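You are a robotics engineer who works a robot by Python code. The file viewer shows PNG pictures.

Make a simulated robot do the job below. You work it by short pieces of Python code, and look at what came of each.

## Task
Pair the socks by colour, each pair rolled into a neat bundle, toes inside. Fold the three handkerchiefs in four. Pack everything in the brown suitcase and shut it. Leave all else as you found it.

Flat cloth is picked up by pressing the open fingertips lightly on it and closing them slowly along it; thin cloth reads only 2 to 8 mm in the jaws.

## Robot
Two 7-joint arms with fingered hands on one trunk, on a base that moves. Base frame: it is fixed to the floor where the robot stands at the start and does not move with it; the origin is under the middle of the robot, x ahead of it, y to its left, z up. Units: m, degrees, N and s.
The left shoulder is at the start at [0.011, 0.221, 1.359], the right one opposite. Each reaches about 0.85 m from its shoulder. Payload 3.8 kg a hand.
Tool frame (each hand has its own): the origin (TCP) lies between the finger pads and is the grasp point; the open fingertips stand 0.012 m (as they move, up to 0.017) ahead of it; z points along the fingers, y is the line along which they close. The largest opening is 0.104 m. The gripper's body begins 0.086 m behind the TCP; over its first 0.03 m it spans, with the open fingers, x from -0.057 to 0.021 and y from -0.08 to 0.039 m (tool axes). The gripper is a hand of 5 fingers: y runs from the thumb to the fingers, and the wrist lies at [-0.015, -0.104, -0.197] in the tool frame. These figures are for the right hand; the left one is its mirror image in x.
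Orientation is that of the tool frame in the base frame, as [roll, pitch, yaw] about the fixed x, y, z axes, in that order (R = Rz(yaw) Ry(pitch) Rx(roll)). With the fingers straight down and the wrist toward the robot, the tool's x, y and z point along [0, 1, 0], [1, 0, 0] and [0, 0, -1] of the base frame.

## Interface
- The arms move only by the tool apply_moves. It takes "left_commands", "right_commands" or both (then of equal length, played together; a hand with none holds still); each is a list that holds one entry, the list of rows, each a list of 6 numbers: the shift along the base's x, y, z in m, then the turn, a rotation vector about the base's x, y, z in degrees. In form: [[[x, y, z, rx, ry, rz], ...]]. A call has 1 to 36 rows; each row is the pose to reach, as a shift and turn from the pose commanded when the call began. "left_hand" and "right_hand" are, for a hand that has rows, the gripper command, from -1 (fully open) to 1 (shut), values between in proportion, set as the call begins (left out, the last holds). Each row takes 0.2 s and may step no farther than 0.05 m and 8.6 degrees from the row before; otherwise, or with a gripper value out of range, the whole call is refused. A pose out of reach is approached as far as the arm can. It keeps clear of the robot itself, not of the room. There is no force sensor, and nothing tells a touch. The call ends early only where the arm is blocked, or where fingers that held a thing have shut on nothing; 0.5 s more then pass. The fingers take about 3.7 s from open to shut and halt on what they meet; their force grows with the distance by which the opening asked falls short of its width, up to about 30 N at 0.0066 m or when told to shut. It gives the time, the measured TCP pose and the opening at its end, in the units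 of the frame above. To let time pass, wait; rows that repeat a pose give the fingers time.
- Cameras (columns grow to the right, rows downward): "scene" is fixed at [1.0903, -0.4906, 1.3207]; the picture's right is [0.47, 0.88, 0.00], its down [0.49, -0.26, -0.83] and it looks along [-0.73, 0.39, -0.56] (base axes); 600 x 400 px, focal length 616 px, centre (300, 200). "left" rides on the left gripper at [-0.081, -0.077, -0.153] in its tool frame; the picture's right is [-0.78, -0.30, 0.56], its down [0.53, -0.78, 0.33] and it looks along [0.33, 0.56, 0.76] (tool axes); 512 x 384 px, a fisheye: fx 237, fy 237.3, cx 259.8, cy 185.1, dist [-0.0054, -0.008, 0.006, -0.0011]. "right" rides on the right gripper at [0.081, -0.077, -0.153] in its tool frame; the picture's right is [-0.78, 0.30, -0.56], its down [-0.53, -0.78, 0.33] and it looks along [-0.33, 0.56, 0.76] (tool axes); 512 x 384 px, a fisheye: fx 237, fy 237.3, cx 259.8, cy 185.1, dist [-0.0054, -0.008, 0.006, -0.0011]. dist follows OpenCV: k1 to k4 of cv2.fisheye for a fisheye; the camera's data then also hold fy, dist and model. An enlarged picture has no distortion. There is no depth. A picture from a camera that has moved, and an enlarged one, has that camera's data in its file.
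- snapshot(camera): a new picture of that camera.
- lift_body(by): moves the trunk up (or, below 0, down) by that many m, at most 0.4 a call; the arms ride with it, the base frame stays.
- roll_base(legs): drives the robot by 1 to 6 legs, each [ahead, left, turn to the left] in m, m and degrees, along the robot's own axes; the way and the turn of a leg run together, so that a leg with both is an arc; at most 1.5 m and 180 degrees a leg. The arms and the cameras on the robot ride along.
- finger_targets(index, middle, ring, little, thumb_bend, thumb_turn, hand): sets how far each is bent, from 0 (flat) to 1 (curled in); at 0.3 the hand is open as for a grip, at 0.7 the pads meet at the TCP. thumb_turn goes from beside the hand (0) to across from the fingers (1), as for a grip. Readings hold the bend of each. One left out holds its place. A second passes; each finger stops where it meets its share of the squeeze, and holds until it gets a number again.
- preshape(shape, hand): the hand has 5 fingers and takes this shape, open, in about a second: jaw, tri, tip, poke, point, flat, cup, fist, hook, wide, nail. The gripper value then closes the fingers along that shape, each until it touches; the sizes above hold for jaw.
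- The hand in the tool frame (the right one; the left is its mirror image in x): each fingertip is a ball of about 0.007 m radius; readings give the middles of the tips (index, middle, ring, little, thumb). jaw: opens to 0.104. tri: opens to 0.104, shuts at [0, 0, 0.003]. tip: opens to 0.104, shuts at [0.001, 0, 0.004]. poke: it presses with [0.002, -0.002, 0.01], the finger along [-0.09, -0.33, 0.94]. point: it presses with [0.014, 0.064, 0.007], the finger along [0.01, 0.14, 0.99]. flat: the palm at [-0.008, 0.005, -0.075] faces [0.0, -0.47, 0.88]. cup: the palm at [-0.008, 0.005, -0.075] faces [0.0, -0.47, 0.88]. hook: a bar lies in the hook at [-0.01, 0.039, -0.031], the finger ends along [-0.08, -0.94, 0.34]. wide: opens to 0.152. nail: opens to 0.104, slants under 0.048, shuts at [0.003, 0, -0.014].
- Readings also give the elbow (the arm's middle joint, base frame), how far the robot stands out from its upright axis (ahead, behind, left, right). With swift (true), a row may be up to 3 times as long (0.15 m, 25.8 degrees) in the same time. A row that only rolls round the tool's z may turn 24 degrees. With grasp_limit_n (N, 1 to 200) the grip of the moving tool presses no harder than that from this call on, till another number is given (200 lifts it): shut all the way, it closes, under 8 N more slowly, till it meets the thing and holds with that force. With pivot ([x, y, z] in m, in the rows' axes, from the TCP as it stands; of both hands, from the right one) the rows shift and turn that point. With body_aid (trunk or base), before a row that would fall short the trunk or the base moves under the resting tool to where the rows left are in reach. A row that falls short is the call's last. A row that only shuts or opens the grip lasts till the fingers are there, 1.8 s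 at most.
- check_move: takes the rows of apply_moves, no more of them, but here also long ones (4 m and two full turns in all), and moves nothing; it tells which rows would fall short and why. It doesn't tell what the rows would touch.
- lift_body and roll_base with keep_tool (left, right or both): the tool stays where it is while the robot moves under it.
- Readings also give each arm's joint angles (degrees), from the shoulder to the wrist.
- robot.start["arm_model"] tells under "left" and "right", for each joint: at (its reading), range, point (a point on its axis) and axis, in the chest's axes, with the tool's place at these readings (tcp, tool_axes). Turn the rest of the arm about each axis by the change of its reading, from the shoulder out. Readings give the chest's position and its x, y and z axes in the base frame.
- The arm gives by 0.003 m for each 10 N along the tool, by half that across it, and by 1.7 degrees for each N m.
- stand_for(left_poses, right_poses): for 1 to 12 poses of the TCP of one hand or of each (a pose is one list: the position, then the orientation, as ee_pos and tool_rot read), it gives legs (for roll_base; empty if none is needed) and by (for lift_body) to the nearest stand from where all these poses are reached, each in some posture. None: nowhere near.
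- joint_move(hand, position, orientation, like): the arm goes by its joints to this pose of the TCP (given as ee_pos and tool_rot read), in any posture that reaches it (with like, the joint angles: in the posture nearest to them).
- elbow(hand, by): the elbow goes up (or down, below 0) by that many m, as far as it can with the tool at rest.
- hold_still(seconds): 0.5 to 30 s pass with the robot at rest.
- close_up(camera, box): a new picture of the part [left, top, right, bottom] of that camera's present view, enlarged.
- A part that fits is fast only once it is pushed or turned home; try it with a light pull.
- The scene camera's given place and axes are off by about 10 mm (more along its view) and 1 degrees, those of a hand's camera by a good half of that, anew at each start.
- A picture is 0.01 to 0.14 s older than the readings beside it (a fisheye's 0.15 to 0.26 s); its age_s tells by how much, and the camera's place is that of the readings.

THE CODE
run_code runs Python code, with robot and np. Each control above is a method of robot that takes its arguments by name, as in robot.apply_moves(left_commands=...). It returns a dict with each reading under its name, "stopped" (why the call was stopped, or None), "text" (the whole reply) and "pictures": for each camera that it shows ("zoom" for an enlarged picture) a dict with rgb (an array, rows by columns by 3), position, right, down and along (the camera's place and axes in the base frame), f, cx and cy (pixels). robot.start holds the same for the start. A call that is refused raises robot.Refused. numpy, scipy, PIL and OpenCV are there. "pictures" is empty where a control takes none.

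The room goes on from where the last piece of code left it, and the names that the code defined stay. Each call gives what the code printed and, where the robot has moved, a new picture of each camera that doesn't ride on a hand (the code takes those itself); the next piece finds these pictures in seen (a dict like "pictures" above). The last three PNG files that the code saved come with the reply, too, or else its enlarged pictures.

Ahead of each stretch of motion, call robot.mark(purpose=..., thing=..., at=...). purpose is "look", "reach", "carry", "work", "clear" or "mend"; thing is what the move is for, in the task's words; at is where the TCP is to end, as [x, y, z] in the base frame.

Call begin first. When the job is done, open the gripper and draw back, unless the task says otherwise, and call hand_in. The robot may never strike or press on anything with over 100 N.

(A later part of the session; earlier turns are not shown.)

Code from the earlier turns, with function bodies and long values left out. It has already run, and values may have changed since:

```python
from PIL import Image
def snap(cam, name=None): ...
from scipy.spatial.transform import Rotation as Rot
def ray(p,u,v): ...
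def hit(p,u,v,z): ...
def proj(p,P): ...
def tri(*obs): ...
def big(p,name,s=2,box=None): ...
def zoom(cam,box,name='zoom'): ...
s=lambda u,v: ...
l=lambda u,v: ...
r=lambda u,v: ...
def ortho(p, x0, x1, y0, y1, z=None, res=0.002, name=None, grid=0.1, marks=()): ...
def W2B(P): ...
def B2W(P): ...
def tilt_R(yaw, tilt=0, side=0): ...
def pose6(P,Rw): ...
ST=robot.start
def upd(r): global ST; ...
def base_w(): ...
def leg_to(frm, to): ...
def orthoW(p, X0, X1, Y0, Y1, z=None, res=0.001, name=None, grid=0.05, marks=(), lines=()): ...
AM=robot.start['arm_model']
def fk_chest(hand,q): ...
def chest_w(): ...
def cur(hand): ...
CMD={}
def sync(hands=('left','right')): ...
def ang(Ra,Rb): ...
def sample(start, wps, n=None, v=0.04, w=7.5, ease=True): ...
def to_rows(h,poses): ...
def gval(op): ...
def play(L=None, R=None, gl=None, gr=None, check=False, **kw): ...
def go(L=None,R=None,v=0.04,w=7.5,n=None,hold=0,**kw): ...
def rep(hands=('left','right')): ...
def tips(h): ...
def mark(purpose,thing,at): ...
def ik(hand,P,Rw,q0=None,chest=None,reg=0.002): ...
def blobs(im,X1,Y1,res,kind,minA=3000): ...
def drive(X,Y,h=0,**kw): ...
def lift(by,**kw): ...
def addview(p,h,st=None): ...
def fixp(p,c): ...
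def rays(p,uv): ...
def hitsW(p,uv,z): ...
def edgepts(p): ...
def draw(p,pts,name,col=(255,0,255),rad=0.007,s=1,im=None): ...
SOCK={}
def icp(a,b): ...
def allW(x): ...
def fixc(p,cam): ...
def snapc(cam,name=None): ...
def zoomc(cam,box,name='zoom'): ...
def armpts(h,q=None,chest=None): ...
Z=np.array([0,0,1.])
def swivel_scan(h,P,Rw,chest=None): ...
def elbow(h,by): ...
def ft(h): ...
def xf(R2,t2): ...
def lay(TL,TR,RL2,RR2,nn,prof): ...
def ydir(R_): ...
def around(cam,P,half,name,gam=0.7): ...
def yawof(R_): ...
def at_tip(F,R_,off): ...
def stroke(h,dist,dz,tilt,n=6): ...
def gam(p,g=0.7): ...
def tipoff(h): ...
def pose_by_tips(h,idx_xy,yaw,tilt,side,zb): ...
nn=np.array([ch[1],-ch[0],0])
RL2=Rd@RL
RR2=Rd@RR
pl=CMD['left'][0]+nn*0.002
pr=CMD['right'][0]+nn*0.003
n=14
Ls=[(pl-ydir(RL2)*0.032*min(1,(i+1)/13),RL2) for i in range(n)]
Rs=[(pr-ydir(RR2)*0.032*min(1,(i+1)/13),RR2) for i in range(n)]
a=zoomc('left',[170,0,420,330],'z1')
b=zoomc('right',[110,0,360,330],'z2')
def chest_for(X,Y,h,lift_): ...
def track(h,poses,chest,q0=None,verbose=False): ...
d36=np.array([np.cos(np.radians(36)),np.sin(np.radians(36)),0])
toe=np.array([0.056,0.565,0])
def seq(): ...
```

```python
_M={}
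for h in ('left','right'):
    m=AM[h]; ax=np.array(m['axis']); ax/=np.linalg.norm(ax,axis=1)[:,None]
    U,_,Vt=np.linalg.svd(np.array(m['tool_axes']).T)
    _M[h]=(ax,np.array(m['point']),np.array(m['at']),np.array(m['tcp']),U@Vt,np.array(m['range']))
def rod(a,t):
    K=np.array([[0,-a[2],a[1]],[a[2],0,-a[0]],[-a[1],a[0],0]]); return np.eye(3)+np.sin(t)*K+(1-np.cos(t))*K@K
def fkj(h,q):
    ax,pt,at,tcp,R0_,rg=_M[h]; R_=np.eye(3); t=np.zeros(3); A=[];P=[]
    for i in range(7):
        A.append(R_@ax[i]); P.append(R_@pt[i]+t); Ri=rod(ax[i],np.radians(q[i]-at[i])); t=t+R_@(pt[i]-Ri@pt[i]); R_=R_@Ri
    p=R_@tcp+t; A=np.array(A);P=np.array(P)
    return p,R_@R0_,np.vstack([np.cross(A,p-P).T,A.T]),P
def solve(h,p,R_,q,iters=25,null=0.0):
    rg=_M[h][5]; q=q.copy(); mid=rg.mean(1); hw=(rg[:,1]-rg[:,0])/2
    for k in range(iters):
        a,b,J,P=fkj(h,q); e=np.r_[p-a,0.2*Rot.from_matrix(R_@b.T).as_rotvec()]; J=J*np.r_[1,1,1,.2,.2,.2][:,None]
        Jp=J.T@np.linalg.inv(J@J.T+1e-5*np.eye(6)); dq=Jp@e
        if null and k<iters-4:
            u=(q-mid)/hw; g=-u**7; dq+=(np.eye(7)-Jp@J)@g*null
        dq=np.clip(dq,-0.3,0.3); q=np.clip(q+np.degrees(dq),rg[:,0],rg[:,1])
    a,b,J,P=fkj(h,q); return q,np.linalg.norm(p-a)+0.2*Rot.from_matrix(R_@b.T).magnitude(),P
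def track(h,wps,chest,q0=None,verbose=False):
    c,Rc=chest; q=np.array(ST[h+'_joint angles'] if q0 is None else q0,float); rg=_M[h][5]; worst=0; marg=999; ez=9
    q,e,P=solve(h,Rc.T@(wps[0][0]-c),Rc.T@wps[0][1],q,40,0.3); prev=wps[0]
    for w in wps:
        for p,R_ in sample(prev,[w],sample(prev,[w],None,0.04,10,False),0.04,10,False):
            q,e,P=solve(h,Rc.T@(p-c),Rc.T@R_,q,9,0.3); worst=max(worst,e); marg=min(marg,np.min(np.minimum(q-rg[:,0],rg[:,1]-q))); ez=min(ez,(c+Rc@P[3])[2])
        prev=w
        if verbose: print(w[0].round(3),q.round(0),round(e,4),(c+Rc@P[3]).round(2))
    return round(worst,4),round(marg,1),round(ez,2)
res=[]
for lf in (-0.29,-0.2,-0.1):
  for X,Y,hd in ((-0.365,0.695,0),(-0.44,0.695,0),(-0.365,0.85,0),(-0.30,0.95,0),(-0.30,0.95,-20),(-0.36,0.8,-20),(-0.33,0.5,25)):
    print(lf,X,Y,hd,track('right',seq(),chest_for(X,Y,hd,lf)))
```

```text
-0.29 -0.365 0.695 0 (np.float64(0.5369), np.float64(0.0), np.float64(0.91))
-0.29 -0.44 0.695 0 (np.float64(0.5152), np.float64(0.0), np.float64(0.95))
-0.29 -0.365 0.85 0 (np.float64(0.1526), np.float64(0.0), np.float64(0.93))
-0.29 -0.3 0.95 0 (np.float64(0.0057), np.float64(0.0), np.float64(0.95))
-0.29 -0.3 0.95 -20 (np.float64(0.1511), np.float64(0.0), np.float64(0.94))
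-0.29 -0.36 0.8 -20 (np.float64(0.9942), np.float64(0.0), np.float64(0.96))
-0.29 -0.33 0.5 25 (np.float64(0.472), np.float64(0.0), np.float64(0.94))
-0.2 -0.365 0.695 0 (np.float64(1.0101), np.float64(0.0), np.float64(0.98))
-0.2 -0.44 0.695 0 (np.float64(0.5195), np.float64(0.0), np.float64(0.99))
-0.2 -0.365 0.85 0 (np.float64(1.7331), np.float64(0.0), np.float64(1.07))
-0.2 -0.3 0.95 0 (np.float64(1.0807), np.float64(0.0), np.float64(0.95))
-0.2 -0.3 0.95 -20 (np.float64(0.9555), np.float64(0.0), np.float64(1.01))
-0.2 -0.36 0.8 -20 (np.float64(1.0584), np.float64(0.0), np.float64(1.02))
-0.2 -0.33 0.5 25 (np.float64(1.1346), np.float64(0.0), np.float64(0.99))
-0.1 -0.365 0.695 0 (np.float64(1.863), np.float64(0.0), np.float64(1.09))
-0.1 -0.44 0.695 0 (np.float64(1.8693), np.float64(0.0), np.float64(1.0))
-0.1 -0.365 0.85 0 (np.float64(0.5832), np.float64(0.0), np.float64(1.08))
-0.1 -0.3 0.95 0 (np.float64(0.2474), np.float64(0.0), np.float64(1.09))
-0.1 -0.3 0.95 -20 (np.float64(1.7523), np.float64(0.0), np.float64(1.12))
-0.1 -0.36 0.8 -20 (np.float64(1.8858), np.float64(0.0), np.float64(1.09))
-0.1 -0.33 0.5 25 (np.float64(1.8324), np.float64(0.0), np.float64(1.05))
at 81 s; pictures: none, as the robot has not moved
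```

```python
print(track('right',seq(),chest_for(-0.30,0.95,0,-0.29),verbose=True))
print(track('right',seq(),chest_for(-0.365,0.695,0,-0.29),verbose=True))
print(track('right',seq(),chest_for(-0.365,0.8,0,-0.15),verbose=True))
```

```text
[0.088 0.589 0.81 ] [ 79. 113. -80. 129. 107. -39. -29.] 0.0 [-0.3   0.45  1.1 ]
[0.117 0.61  0.83 ] [ 74.  91. -62. 122.  91. -71.  -5.] 0.0 [-0.19  0.44  1.06]
[0.13  0.619 0.83 ] [ 81.  71. -65. 109.  84. -98.   1.] 0.0 [-0.1   0.46  1.02]
[0.143 0.628 0.83 ] [ 100.   55.  -91.   93.   88. -109.    2.] 0.0 [-0.03  0.51  1.04]
[0.156 0.638 0.83 ] [ 112.   35. -119.   72.  102. -112.   -3.] 0.0 [0.03 0.58 1.08]
[0.163 0.643 0.83 ] [ 111.   25. -128.   61.  108. -115.   -8.] 0.0057 [0.06 0.63 1.07]
[0.161 0.641 0.85 ] [ 120.   56. -110.   96.   98.  -95.    2.] 0.0 [-0.04  0.5   1.1 ]
[0.161 0.641 0.85 ] [109.  88. -94. 120.  92. -63.  -4.] 0.0 [-0.18  0.44  1.06]
[0.161 0.641 0.85 ] [ 112.  111. -113.  127.  131.  -21.  -58.] 0.0 [-0.3   0.45  1.04]
[0.228 0.69  0.83 ] [ 95.  77. -84. 110.  96. -51. -15.] 0.0 [-0.13  0.45  1.05]
[0.228 0.69  0.83 ] [102.  52. -89.  92.  90. -88. -25.] 0.0 [-0.02  0.52  1.05]
[0.228 0.69  0.83 ] [ 114.   30. -114.   87.   83. -100.  -31.] 0.0 [0.04 0.61 1.09]
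[0.228 0.69  0.83 ] [109.  54. -96.  95.  98. -82. -50.] 0.0 [-0.03  0.51  1.07]
[0.228 0.69  0.83 ] [ 69.  63. -59.  75. 143. -80. -91.] 0.0 [-0.08  0.48  0.98]
[0.235 0.75  0.83 ] [ 61.  56. -46.  81. 133. -76. -82.] 0.0 [-0.07  0.5   0.95]
[0.235 0.78  0.83 ] [ 76.  51. -56.  92. 103. -79. -56.] 0.0 [-0.03  0.52  0.98]
[0.235 0.815 0.83 ] [ 98.  34. -83.  89.  86. -92. -35.] 0.0 [0.04 0.59 1.03]
[0.235 0.85  0.83 ] [ 112.    4. -113.   69.   90. -102.  -28.] 0.0 [0.07 0.74 1.09]
(np.float64(0.0057), np.float64(0.0), np.float64(0.95))
[0.088 0.589 0.81 ] [ 81.  64. -76. 133.  57. -60.  37.] 0.0 [-0.14  0.22  1.01]
[0.117 0.61  0.83 ] [ 93.  44. -78. 111.  75. -82.  30.] 0.0 [-0.06  0.29  1.02]
[0.13  0.619 0.83 ] [102.  28. -88.  88.  89. -93.  24.] 0.0 [-0.01  0.37  1.05]
[0.143 0.628 0.83 ] [ 107.    7. -102.   56.  103. -104.   12.] 0.0 [0.01 0.46 1.06]
[0.156 0.638 0.83 ] [ 114.   -6. -103.   19.  112. -115.   -4.] 0.2129 [-0.    0.53  1.1 ]
[0.163 0.643 0.83 ] [  97.  -23. -120.    2.   95. -115.  -21.] 0.1135 [-0.03  0.61  1.01]
[0.161 0.641 0.85 ] [  95.  -23. -102.    2.   85. -102.  -68.] 0.2928 [-0.03  0.61  1.01]
[0.161 0.641 0.85 ] [ 90.  40. -73. 107.  68. -77.  29.] 0.0 [-0.05  0.31  1.01]
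[0.161 0.641 0.85 ] [ 67.  61. -68. 130.  23. -38.  52.] 0.0 [-0.15  0.23  0.97]
[0.228 0.69  0.83 ] [ 91.  33. -78.  93.  69. -59.  16.] 0.0 [-0.03  0.34  1.  ]
[0.228 0.69  0.83 ] [102.   3. -87.  50.  88. -89. -18.] 0.0 [0.01 0.49 1.05]
[0.228 0.69  0.83 ] [ 105.   -6.  -98.   19.   78. -113.  -36.] 0.269 [0.   0.53 1.06]
[0.228 0.69  0.83 ] [ 111.  -23.  -97.    2.   71. -109. -138.] 0.4316 [-0.03  0.62  1.08]
[0.228 0.69  0.83 ] [ 69.  27. -48.  71. 113. -67. -69.] 0.0 [-0.05  0.36  0.92]
[0.235 0.75  0.83 ] [ 70.  18. -48.  66. 107. -65. -67.] 0.0 [-0.04  0.41  0.91]
[0.235 0.78  0.83 ] [ 88.   7. -65.  57.  90. -73. -47.] 0.0 [-0.    0.47  0.99]
[0.235 0.815 0.83 ] [102. -23. -82.  11.  82. -89. -50.] 0.095 [-0.03  0.62  1.05]
[0.235 0.85  0.83 ] [  99.  -23. -109.   11.   79. -105.  -50.] 0.2637 [-0.03  0.61  1.02]
(np.float64(0.5369), np.float64(0.0), np.float64(0.91))
[0.088 0.589 0.81 ] [ 60.  69. -84. 111.  57. -34.  16.] 0.0 [-0.22  0.32  1.13]
[0.117 0.61  0.83 ] [ 70.  51. -83.  96.  70. -63.  11.] 0.0 [-0.14  0.37  1.12]
[0.13  0.619 0.83 ] [ 76.  33. -86.  73.  76. -82.   5.] 0.0 [-0.08  0.45  1.12]
[0.143 0.628 0.83 ] [ 78.   4. -93.  27.  82. -95. -12.] 0.0 [-0.05  0.59  1.12]
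[0.156 0.638 0.83 ] [  98.    4.  -86.   27.   98. -115.  -12.] 0.3331 [-0.04  0.59  1.22]
[0.163 0.643 0.83 ] [  82.  -13. -103.   10.   81. -115.  -29.] 0.1643 [-0.06  0.67  1.14]
[0.161 0.641 0.85 ] [ 83.  14. -96.  45.  87. -88.  -4.] 0.0 [-0.05  0.54  1.14]
[0.161 0.641 0.85 ] [ 76.  49. -88.  94.  70. -52.  13.] 0.0 [-0.13  0.38  1.13]
[0.161 0.641 0.85 ] [ 38.  62. -63. 105.  20.  -8.  41.] 0.0 [-0.23  0.33  1.08]
[0.228 0.69  0.83 ] [  83.   37. -102.   76.   90.  -32.   -7.] 0.0 [-0.09  0.43  1.15]
[0.228 0.69  0.83 ] [ 81.   2. -93.  27.  88. -74. -40.] 0.0 [-0.05  0.6   1.13]
[0.228 0.69  0.83 ] [  86.   -6. -104.   19.   61.  -93.  -48.] 0.2075 [-0.05  0.64  1.15]
[0.228 0.69  0.83 ] [ 170.   50.  -18.    2.   95. -115. -172.] 1.5386 [-0.31  0.36  1.4 ]
[0.228 0.69  0.83 ] [ -23.    9.    8.  141.   90.   -5. -152.] 0.736 [-0.44  0.53  0.94]
[0.235 0.75  0.83 ] [ -19.    9.    8.  140.   90.   -5. -152.] 0.7948 [-0.42  0.53  0.93]
[0.235 0.78  0.83 ] [ -34.   26.   -9.  144.   73.   12. -135.] 0.6729 [-0.47  0.45  0.98]
[0.235 0.815 0.83 ] [ -27.   26.   -9.  144.   73.   12. -135.] 0.7545 [-0.44  0.45  0.97]
[0.235 0.85  0.83 ] [ -26.   26.   -9.  144.   73.   12. -135.] 0.8178 [-0.44  0.45  0.97]
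(np.float64(1.7763), np.float64(0.0), np.float64(0.93))
at 81 s; pictures: none, as the robot has not moved
```

```python
S_=lambda s_,z_,lat=0: toe+d36*s_+np.array([-d36[1],d36[0],0])*lat+Z*z_
mark('reach','dark socks',S_(0.035,0.81))
go(L=[(np.array([0.20,0.93,0.92]),tilt_R(-85))],R=[(S_(0.036,0.858,0.004),tilt_R(36))])
drive(-0.29,0.94,0,keep_tool='right')
print(B2W(ST['right_elbow']),B2W(ST['left_elbow']))
print(track('right',seq(),chest_w(),verbose=False))
b=zoomc('right',[110,60,360,330],'z2'); a=snapc('left')
orthoW(gam(b,0.55),-0.02,0.3,0.48,0.85,z=0.805,name='b',res=0.0005,marks=[S_(0.036-0.047,0,0.004),S_(0.036+0.047,0,0.004)]);
```

```text
t82.0 left [0.1991 0.929  0.9214] err [-0.0009 -0.001   0.0014] 0.2 deg open 0.0789 q [83.2, 50.6, -45.4, 83.4, 103.4, -94.1, -53.4]
t82.0 right [0.0819 0.5881 0.8585] err [-0.0009 -0.0013  0.0005] 0.1 deg open 0.0789 q [90.4, 65.4, -73.2, 135.8, 67.0, -66.0, 36.6]
base [-0.288   0.9434  0.2   ]
t87.5 left [0.2737 1.1757 0.9207] err [0. 0. 0.] 0.0 deg open 0.0789 q [84.2, 51.0, -46.7, 83.4, 104.2, -93.6, -53.4]
t87.5 right [0.0846 0.5883 0.8583] err [0. 0. 0.] 0.0 deg open 0.0789 q [91.9, 118.9, -78.3, 134.9, 109.8, -50.9, -25.6]
[-0.313   0.4481  1.079 ] [-0.0118  1.3747  0.994 ]
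(np.float64(0.0034), np.float64(0.0), np.float64(0.95))
at 88 s; pictures: scene, z2.png, left.png, b.png
```

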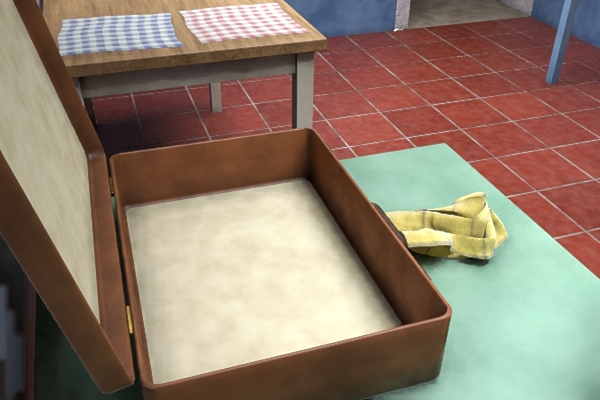

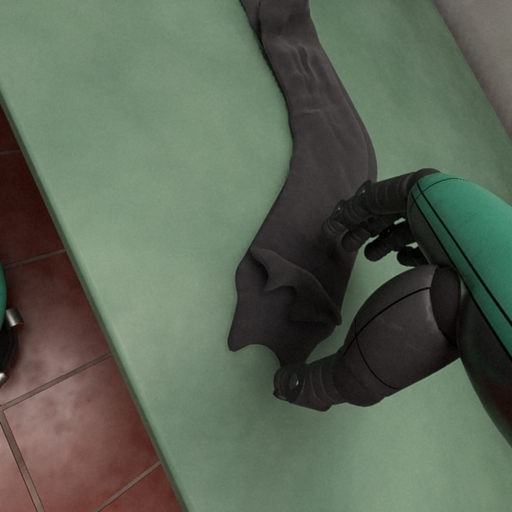

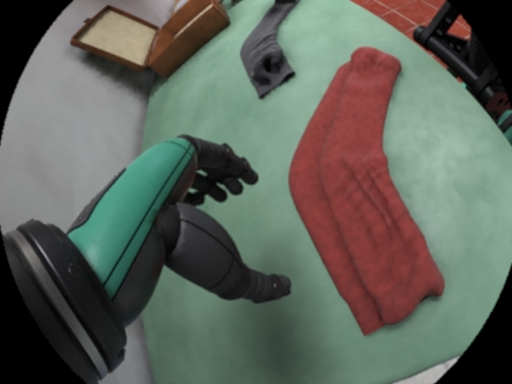

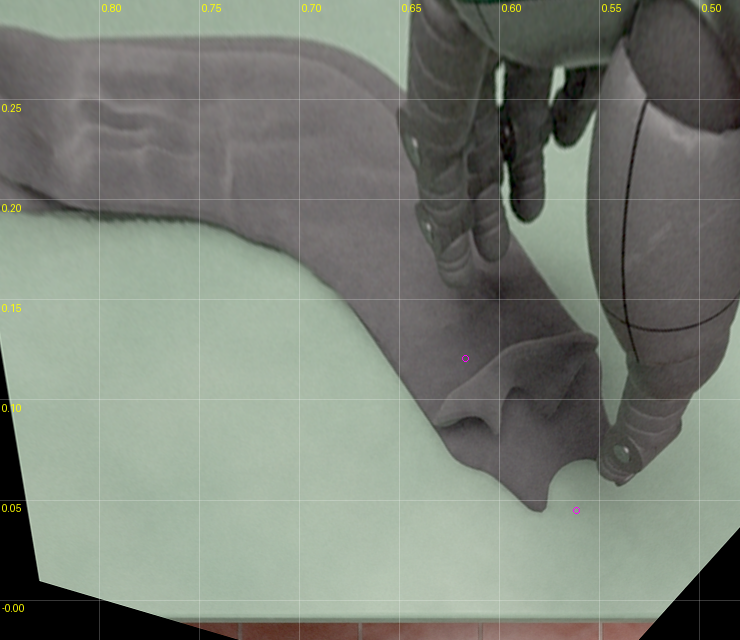

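```python
F=S_(0.083,0.8075,0.005)
P0,R0p=at_tip(F,tilt_R(36,-5),[0,0.047,0.004])
go(R=[(P0+Z*0.02,R0p),(P0,R0p)],v=0.02,hold=1); print(tips('right').round(4))
mark('work','dark socks',S_(0.07,0.81))
Rs=[]
for i in range(13):
    t=min(1,(i+1)/12); Rs.append(at_tip(F,tilt_R(36,-5-8*t**2),[0,0.047-0.034*t,0.004]))
play(R=Rs,gr=1,grasp_limit_n=16); ft('right')
zc=around('right',CMD['right'][0],70,'c',0.5)
zl_=zoomc('left',[230,0,330,60],'a'); Image.fromarray(gam(zl_,0.5)['rgb']).save('a.png')
```

```text
t88.7 right [0.0816 0.5901 0.8127] err [-0.0005  0.      0.0053] 0.4 deg open 0.0789 q [90.0, 120.5, -88.7, 135.2, 109.2, -38.6, -33.6]
[[0.116  0.6225 0.8126]
 [0.1261 0.6092 0.8124]
 [0.1355 0.5967 0.817 ]
 [0.1444 0.5831 0.8315]
 [0.042  0.5616 0.8053]]
t91.8 right [0.1079 0.6086 0.8152] err [-0.0013 -0.0012  0.0067] 2.0 deg open 0.0476 q [90.9, 117.4, -91.1, 134.5, 110.7, -31.4, -34.7]
right tips [[0.006, -0.0002, 0.0038], [-0.0111, 0.0021, 0.0033], [-0.0264, -0.0007, -0.0005], [-0.0428, 0.0006, -0.013], [0.0, -0.0656, -0.0011]] [0.71, 0.71, 0.72, 0.72, 0.26, 0.98] z [0.8114 0.8124 0.8157 0.8283 0.8038]
at 92 s; pictures: scene, c.png, a.png
```

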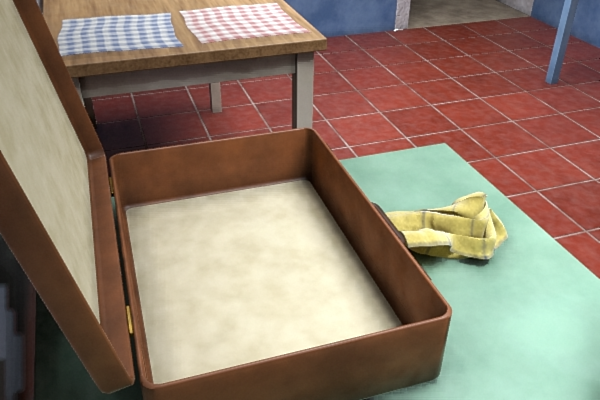

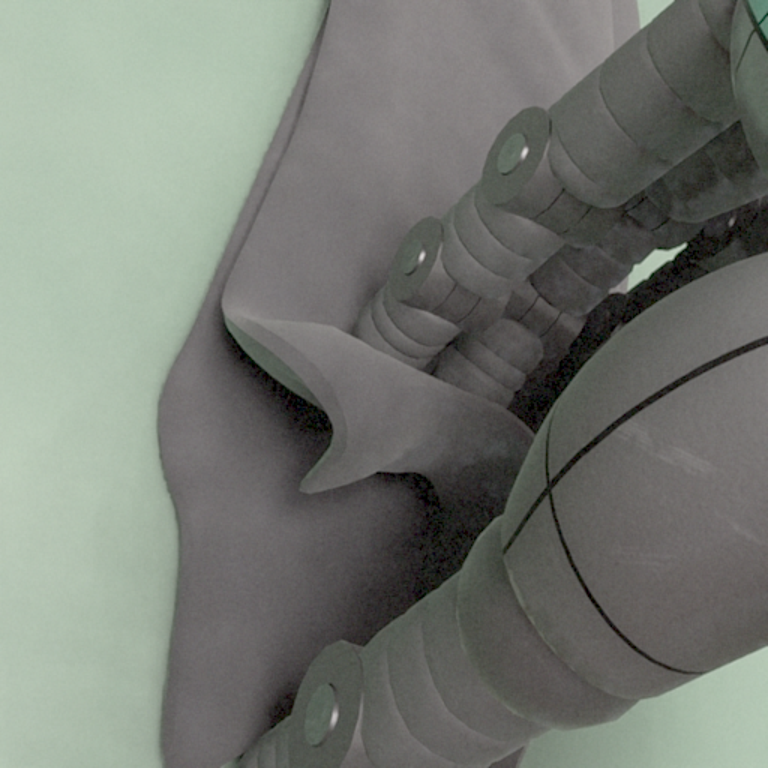

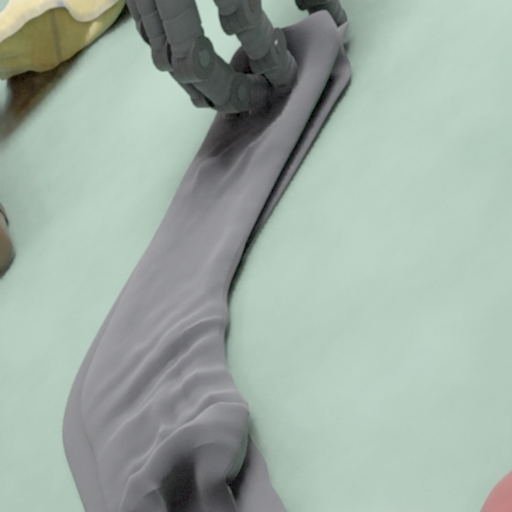

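```python
Pm,Rm=cur('right')
mark('mend','dark socks',Pm)
play(R=[(Pm+Z*0.0,Rm)]*3); ft('right')
zc=around('right',CMD['right'][0],70,'c',0.5)
zl_=zoomc('left',[240,0,330,40],'a'); Image.fromarray(gam(zl_,0.5)['rgb']).save('a.png')
```

```text
t93.2 right [0.1066 0.6074 0.8183] err [-0.0013 -0.0012  0.0031] 0.7 deg open 0.042 q [90.5, 117.8, -89.8, 135.1, 109.6, -32.2, -33.0]
right tips [[0.0034, -0.0111, -0.0015], [-0.0109, -0.0047, 0.0011], [-0.0264, -0.0007, -0.0005], [-0.0428, 0.0006, -0.013], [-0.0007, -0.0352, 0.0054]] [0.75, 0.73, 0.72, 0.72, 0.32, 1.0] z [0.8177 0.8165 0.8189 0.8316 0.8066]
at 93 s; pictures: scene, c.png, a.png
```

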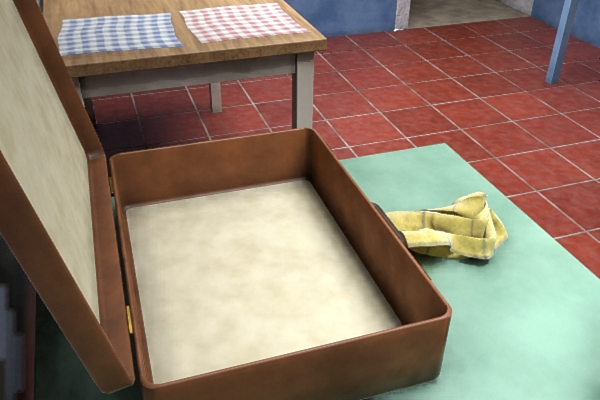

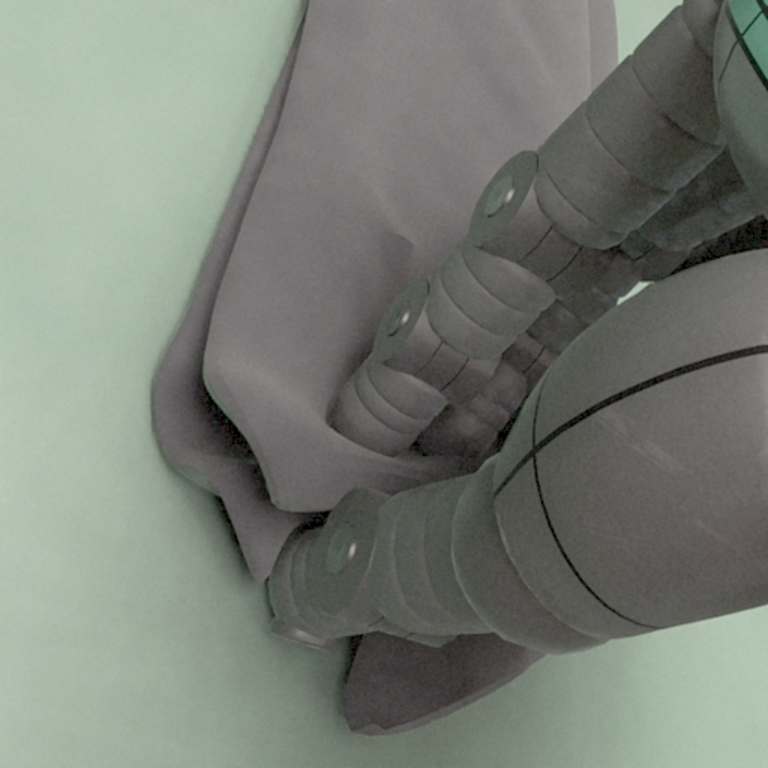

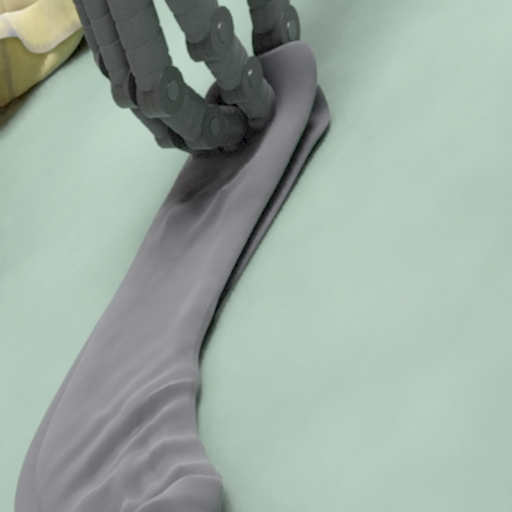

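```python
Pm,Rm=CMD['right']
play(R=[(Pm+Z*0.004,Rm)]*4,gr=1,grasp_limit_n=22); ft('right')
zc=around('right',CMD['right'][0],70,'c',0.5)
zl_=zoomc('left',[240,0,330,40],'a'); Image.fromarray(gam(zl_,0.5)['rgb']).save('a.png')
```

```text
t94.3 right [0.1073 0.6085 0.8193] err [-0.0006 -0.0001  0.0001] 0.3 deg open 0.0009 q [90.9, 118.1, -90.3, 135.3, 110.4, -31.7, -33.9]
right tips [[0.0052, -0.0088, -0.0001], [-0.009, -0.0063, 0.0006], [-0.0264, -0.0007, -0.0005], [-0.0428, 0.0006, -0.013], [-0.0015, -0.0235, 0.0028]] [0.74, 0.74, 0.72, 0.72, 0.58, 1.0] z [0.8177 0.8176 0.8198 0.8325 0.812 ]
at 94 s; pictures: scene, c.png, a.png
```

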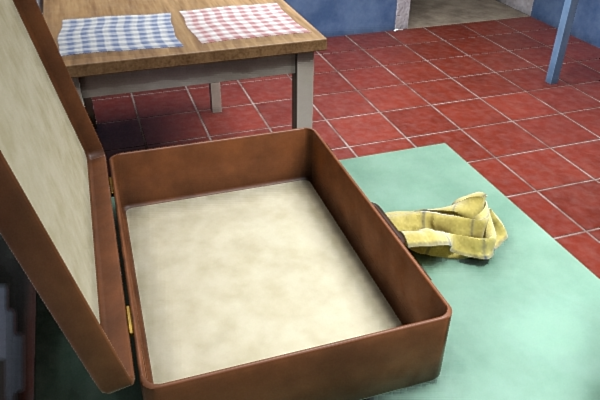

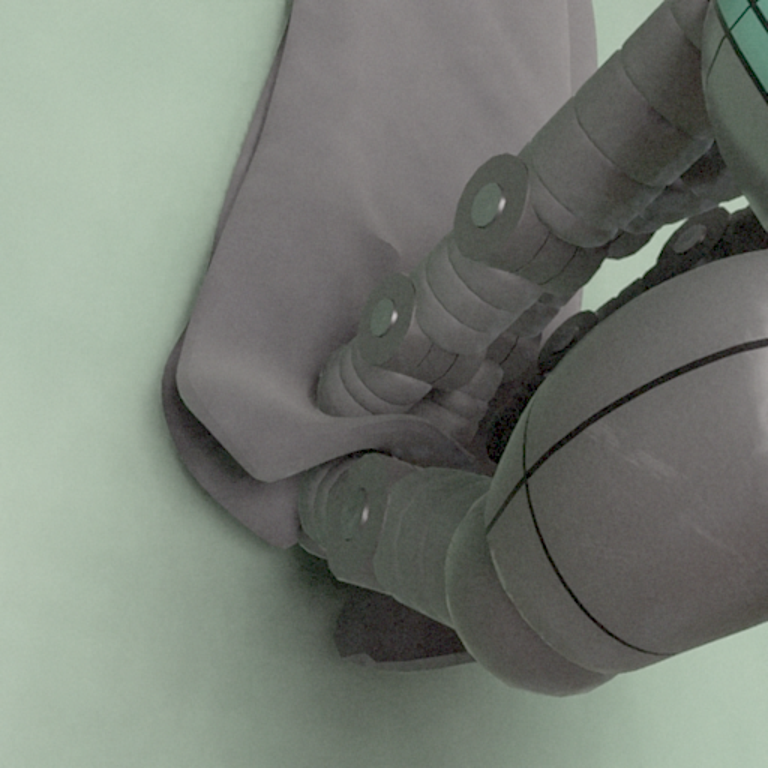

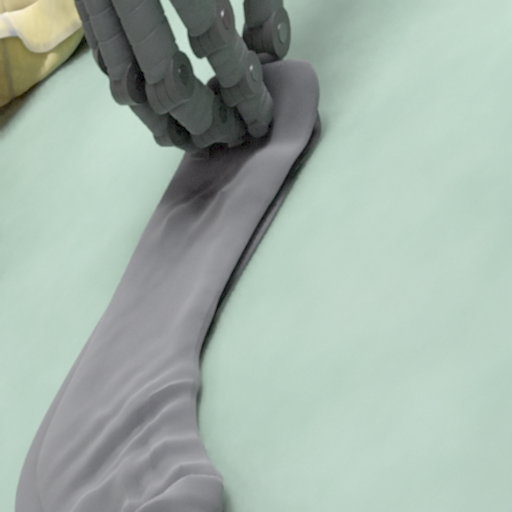

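```python
def spos(P): d=np.array(P)-toe; return np.array([d@d36,d@np.array([-d36[1],d36[0],0]),P[2]]).round(4)
PO=np.array([0,-0.015,0.002]); Pm,Rm=cur('right'); print(spos(Pm+Rm@PO))
mark('work','dark socks',S_(0.12,0.84))
wp=[at_tip(S_(s_,z_,0.005),tilt_R(36,t),PO) for s_,z_,t in ((0.057,0.829,12),(0.075,0.842,35))]
go(R=wp,v=0.02)
zc=around('right',CMD['right'][0],80,'c',0.5)
zl_=zoomc('left',[240,0,330,40],'a'); Image.fromarray(gam(zl_,0.5)['rgb']).save('a.png')
```

```text
[0.0528 0.0051 0.8144]
t96.2 right [0.1244 0.6211 0.8362] err [-0.0002  0.0001  0.0012] 0.1 deg open 0.0009 q [86.4, 77.7, -67.7, 118.1, 88.3, -93.2, 3.8]
at 96 s; pictures: scene, c.png, a.png
```

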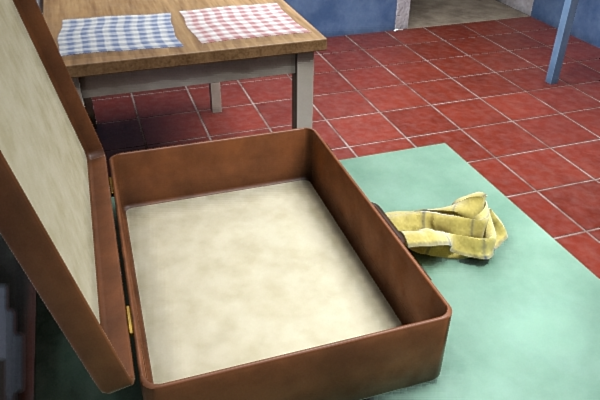

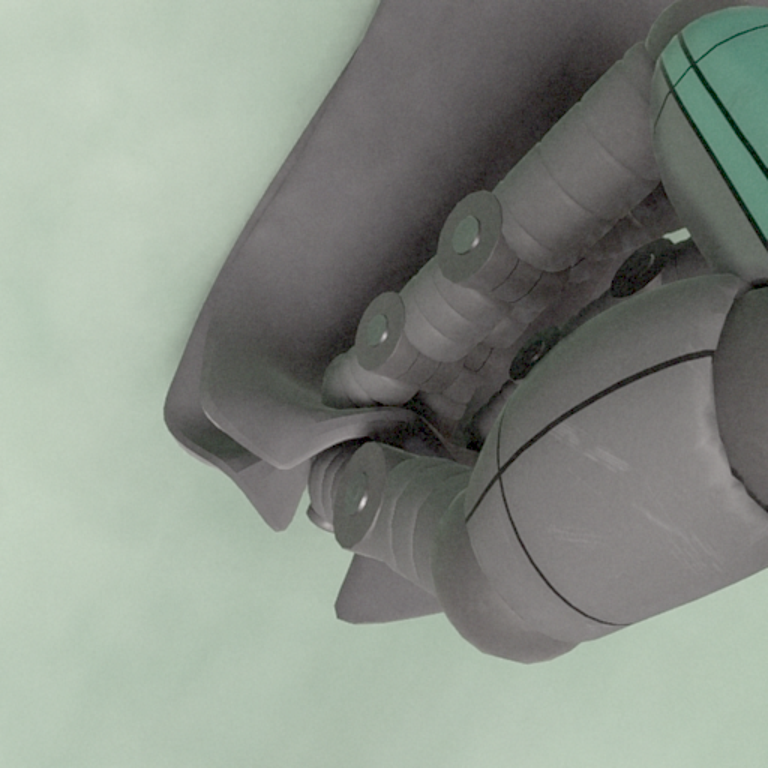

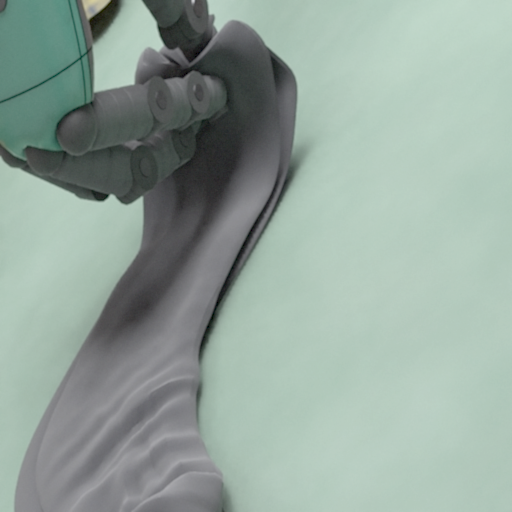

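```python
wp=[at_tip(S_(s_,z_,0.005),tilt_R(36,t),PO) for s_,z_,t in ((0.105,0.850,55),(0.138,0.845,68))]
r_=go(R=wp,v=0.02,check=True)
if 'fall short' not in r_['text']:
    go(R=wp,v=0.02)
    zc=around('right',CMD['right'][0],90,'c',0.5)
    zl_=zoomc('left',[240,0,330,40],'a'); Image.fromarray(gam(zl_,0.5)['rgb']).save('a.png')
```

```text
every row is in reach
right fingertips at the last pose, as now bent (base frame): [[0.966, -0.061, 0.84], [0.954, -0.068, 0.838], [0.939, -0.079, 0.832], [0.931, -0.097, 0.836], [0.958, -0.057, 0.853]]
t97.8 right [0.1702 0.6545 0.8322] err [-0.0006 -0.      0.0004] 0.2 deg open 0.0009 q [102.9, 43.7, -94.1, 83.8, 91.4, -115.3, 4.8]
at 98 s; pictures: scene, c.png, a.png
```

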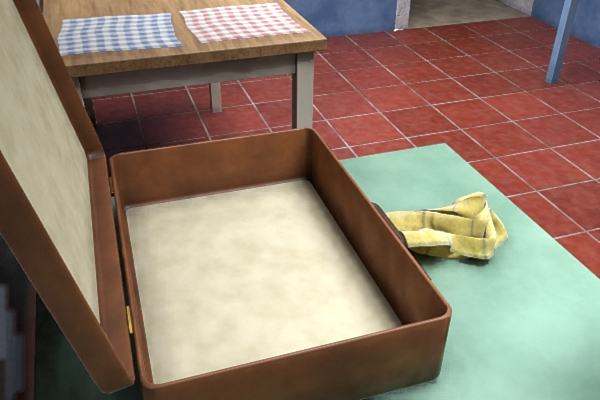

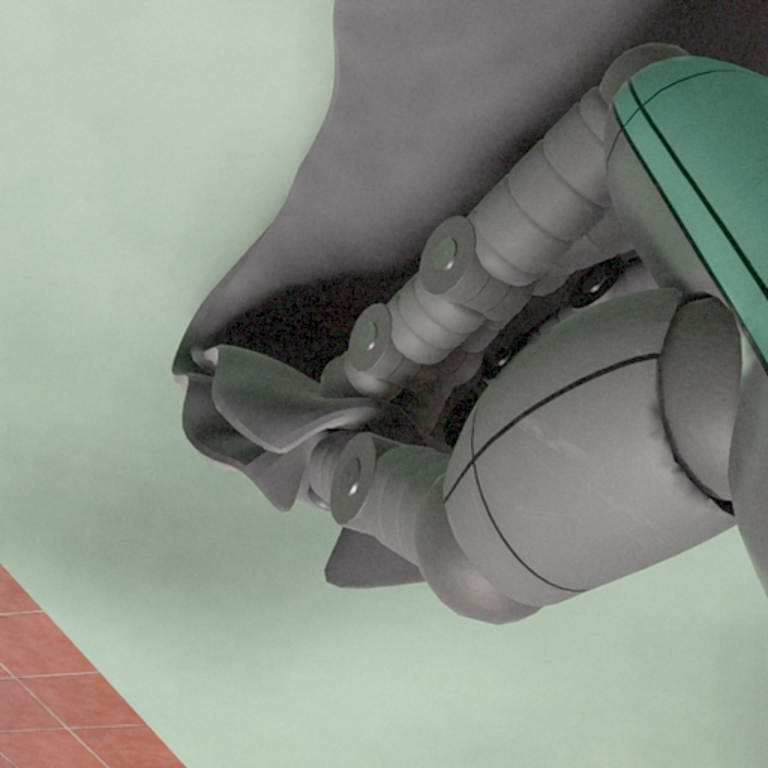

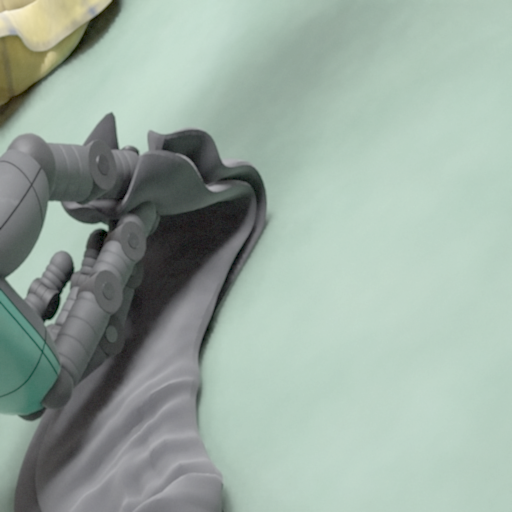

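```python
print(spos(tips('right')[4]))
n=12; Rs=[]
for i in range(n):
    t=(i+1)/n; op=0.06*min(1,(i+1)/11)
    th=np.interp(t,[0,0.5,1],[68,42,8]); s_=np.interp(t,[0,0.5,1],[0.135,0.148,0.152]); z_=np.interp(t,[0,0.5,1],[0.853,0.849,0.834])
    Rs.append(at_tip(S_(s_,z_,0.005),tilt_R(36,th),[0,-np.interp(t,[0,1],[0.0235,0.037]),0.003]))
play(R=Rs,gr=gval(0.06),grasp_limit_n=200); ft('right')
zc=around('right',tips('right')[4],80,'c',0.5)
zl_=zoomc('left',[240,0,330,40],'a'); Image.fromarray(gam(zl_,0.5)['rgb']).save('a.png')
```

```text
[0.1345 0.0043 0.853 ]
t102.0 right [0.2054 0.68   0.8327] err [-0.0006 -0.0002  0.0009] 0.3 deg open 0.0609 q [103.4, 79.4, -88.7, 118.8, 87.4, -60.5, 4.0]
right tips [[0.0058, 0.0361, 0.0041], [-0.0111, 0.0382, 0.0044], [-0.0283, 0.0382, 0.0004], [-0.0432, 0.0403, -0.0117], [-0.0002, -0.039, 0.0028]] [0.47, 0.46, 0.47, 0.47, 0.46, 1.0] z [0.8237 0.8232 0.8272 0.8389 0.8352]
at 102 s; pictures: scene, c.png, a.png
```

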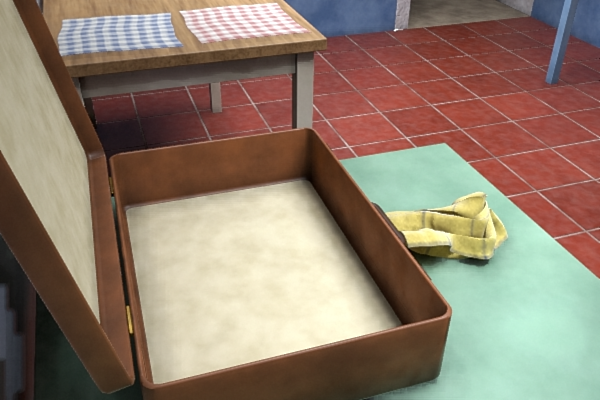

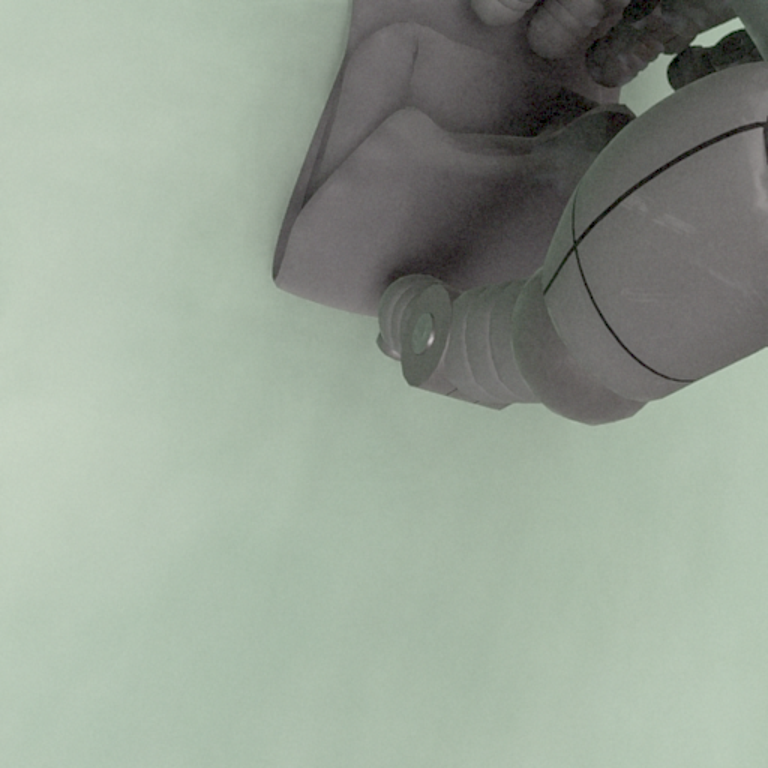

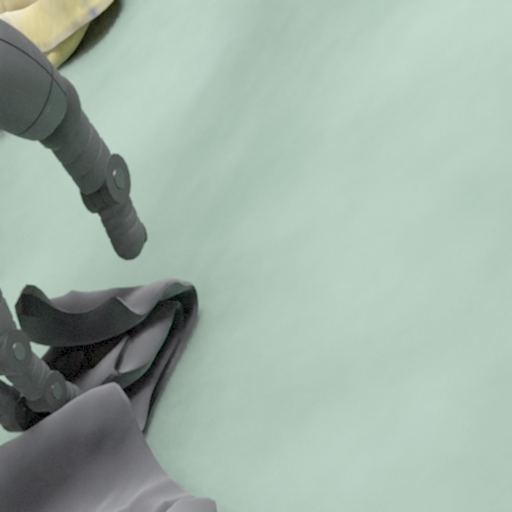

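```python
b=zoomc('right',[100,30,340,300],'z2'); Image.fromarray(gam(b,0.5)['rgb']).resize((768,768),Image.BICUBIC).save('c.png')
zl_=zoomc('left',[215,0,335,110],'z1'); Image.fromarray(gam(zl_,0.5)['rgb']).resize((768,768),Image.BICUBIC).save('a.png')
orthoW(gam(b,0.5),0.0,0.35,0.52,0.95,z=0.81,name='b',res=0.0005,lines=[SOCK['dark_near']]);
```

```text
at 102 s; pictures: z1.png, a.png, b.png
```

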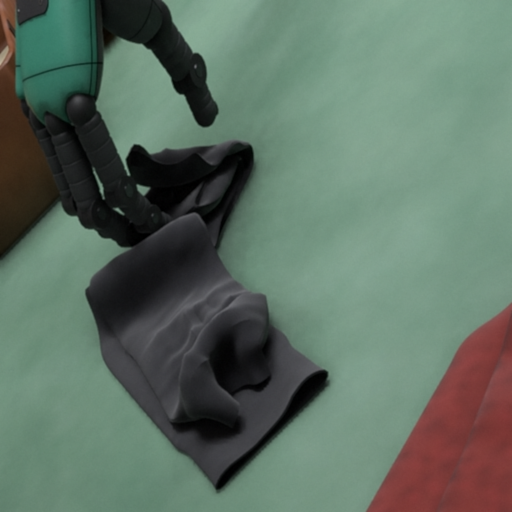

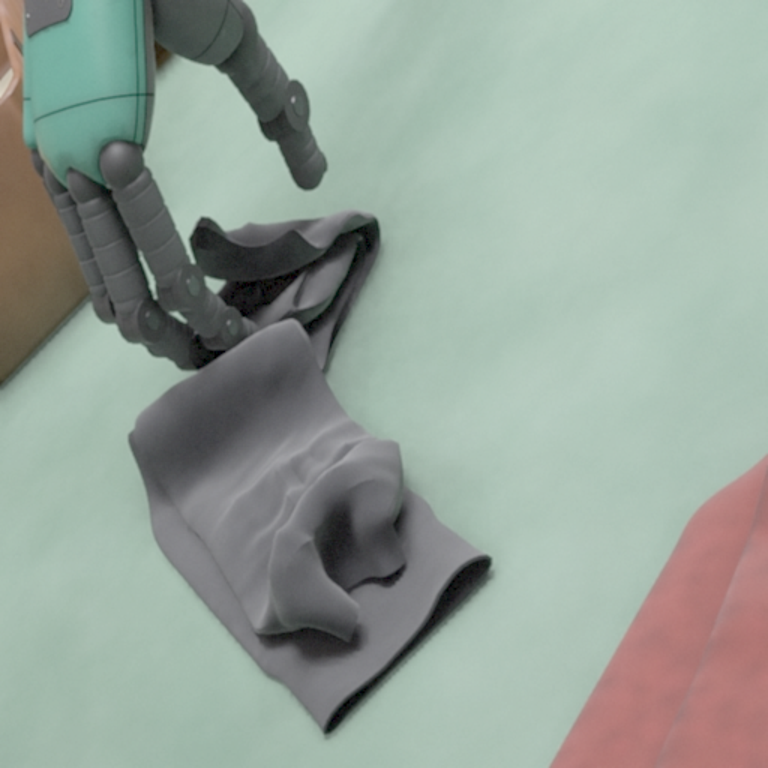

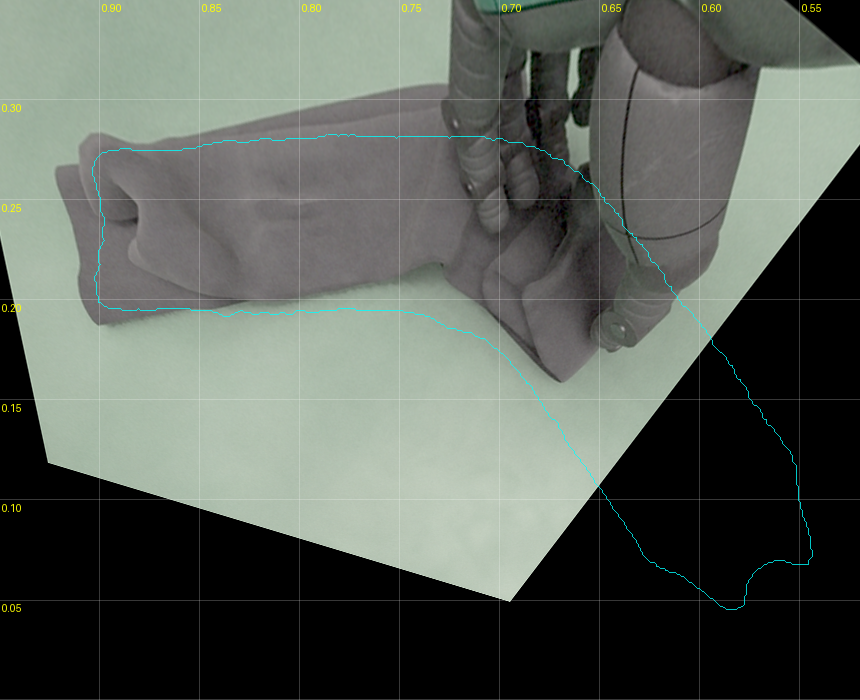

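```python
TO=lambda op: np.array([0,-(op/2+0.008),0.003])
mark('reach','dark socks',S_(0.14,0.82))
wp=[at_tip(S_(0.14,0.855,0.005),tilt_R(36,-5),TO(0.06)),at_tip(S_(0.112,0.835,0.005),tilt_R(36,-32),TO(0.06))]
go(R=wp,v=0.025)
b=zoomc('right',[120,50,340,300],'z2'); Image.fromarray(gam(b,0.5)['rgb']).resize((768,768),Image.BICUBIC).save('c.png')
zl_=zoomc('left',[215,0,335,110],'z1'); Image.fromarray(gam(zl_,0.5)['rgb']).resize((768,768),Image.BICUBIC).save('a.png')
orthoW(gam(b,0.5),0.05,0.35,0.55,0.95,z=0.815,name='b',res=0.0005,lines=[SOCK['dark_near']]);
```

```text
t103.9 right [0.1676 0.6532 0.8577] err [-0.0009  0.0003  0.    ] 0.2 deg open 0.0609 q [112.0, 113.5, -111.1, 132.9, 125.4, -18.8, -51.4]
at 104 s; pictures: scene, z1.png, a.png, b.png
```

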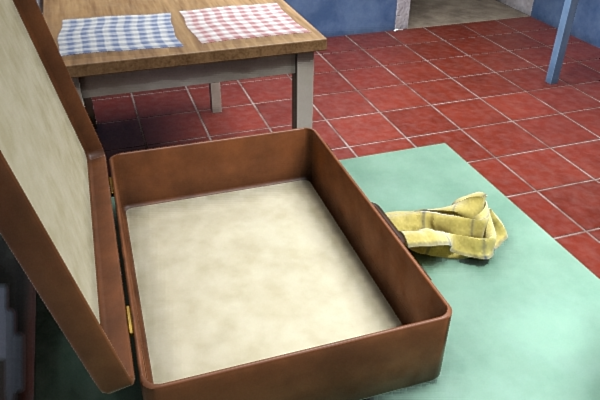

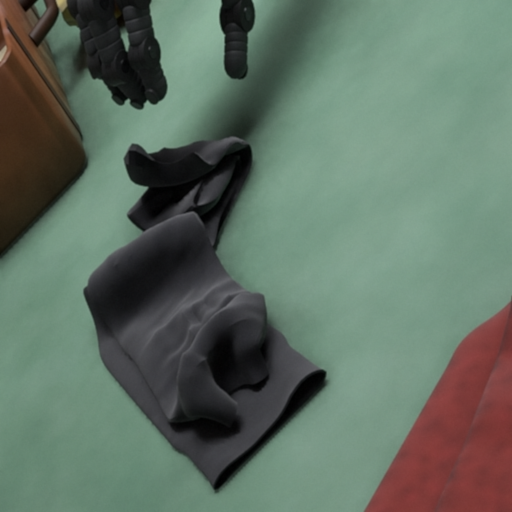

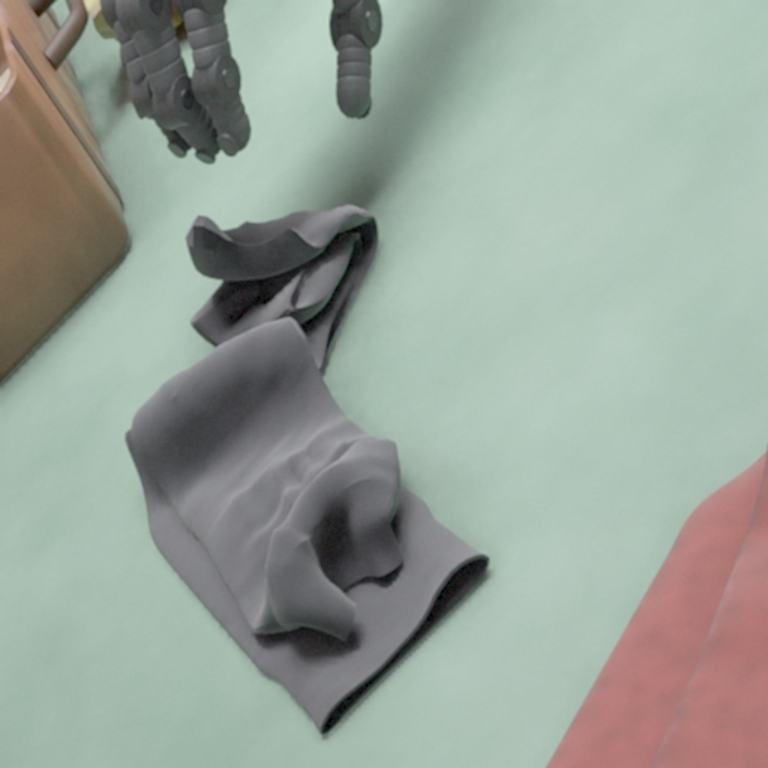

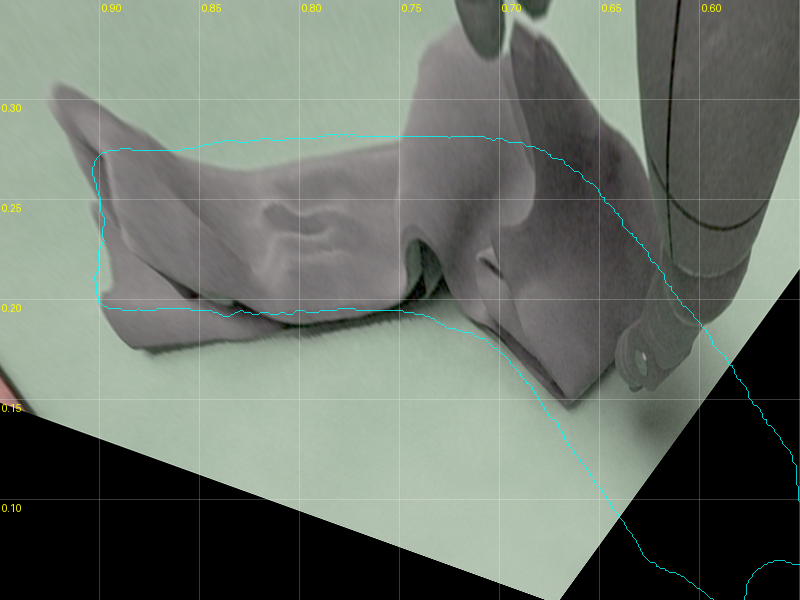

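```python
def Z_(cam,box): return fixc(robot.close_up(camera=cam,box=[int(v) for v in box])['pictures']['zoom'],cam)
def S1_(cam): return fixc(robot.snapshot(camera=cam)['pictures'][cam],cam)
def save(p,name,g=0.55,s=1.5,pts=()):
    q=gam(p,g); return draw(q,pts,name,s=s,rad=0.003)
def look(cam,P,size,name,g=0.55,s=1.5,pts=()):
    # enlarged picture of a ball of radius size round P (table frame)
    p=S1_(cam); C=W2B(P); uv=proj(p,C+size*np.array([p['right'],-p['right'],p['down'],-p['down']]))
    u0,v0=uv.min(0); u1,v1=uv.max(0); H,W_=p['rgb'].shape[:2]
    box=[np.clip(u0,0,W_-30),np.clip(v0,0,H-30),np.clip(u1,30,W_),np.clip(v1,30,H)]
    z=Z_(cam,box); save(z,name,g,s,pts); return z
def triW(*obs,s=1.5):
    X,e=tri(*[(p,u/s-0.5,v/s-0.5) for p,u,v in obs]); return B2W(X).round(4),e
def hitW(p,u,v,z,s=1.5): return B2W(hit(p,u/s-0.5,v/s-0.5,z)).round(4)
zr_=look('right',[0.21,0.68,0.815],0.08,'a'); zl_=look('left',[0.21,0.68,0.815],0.08,'b')
```

```text
at 104 s; pictures: a.png, b.png
```

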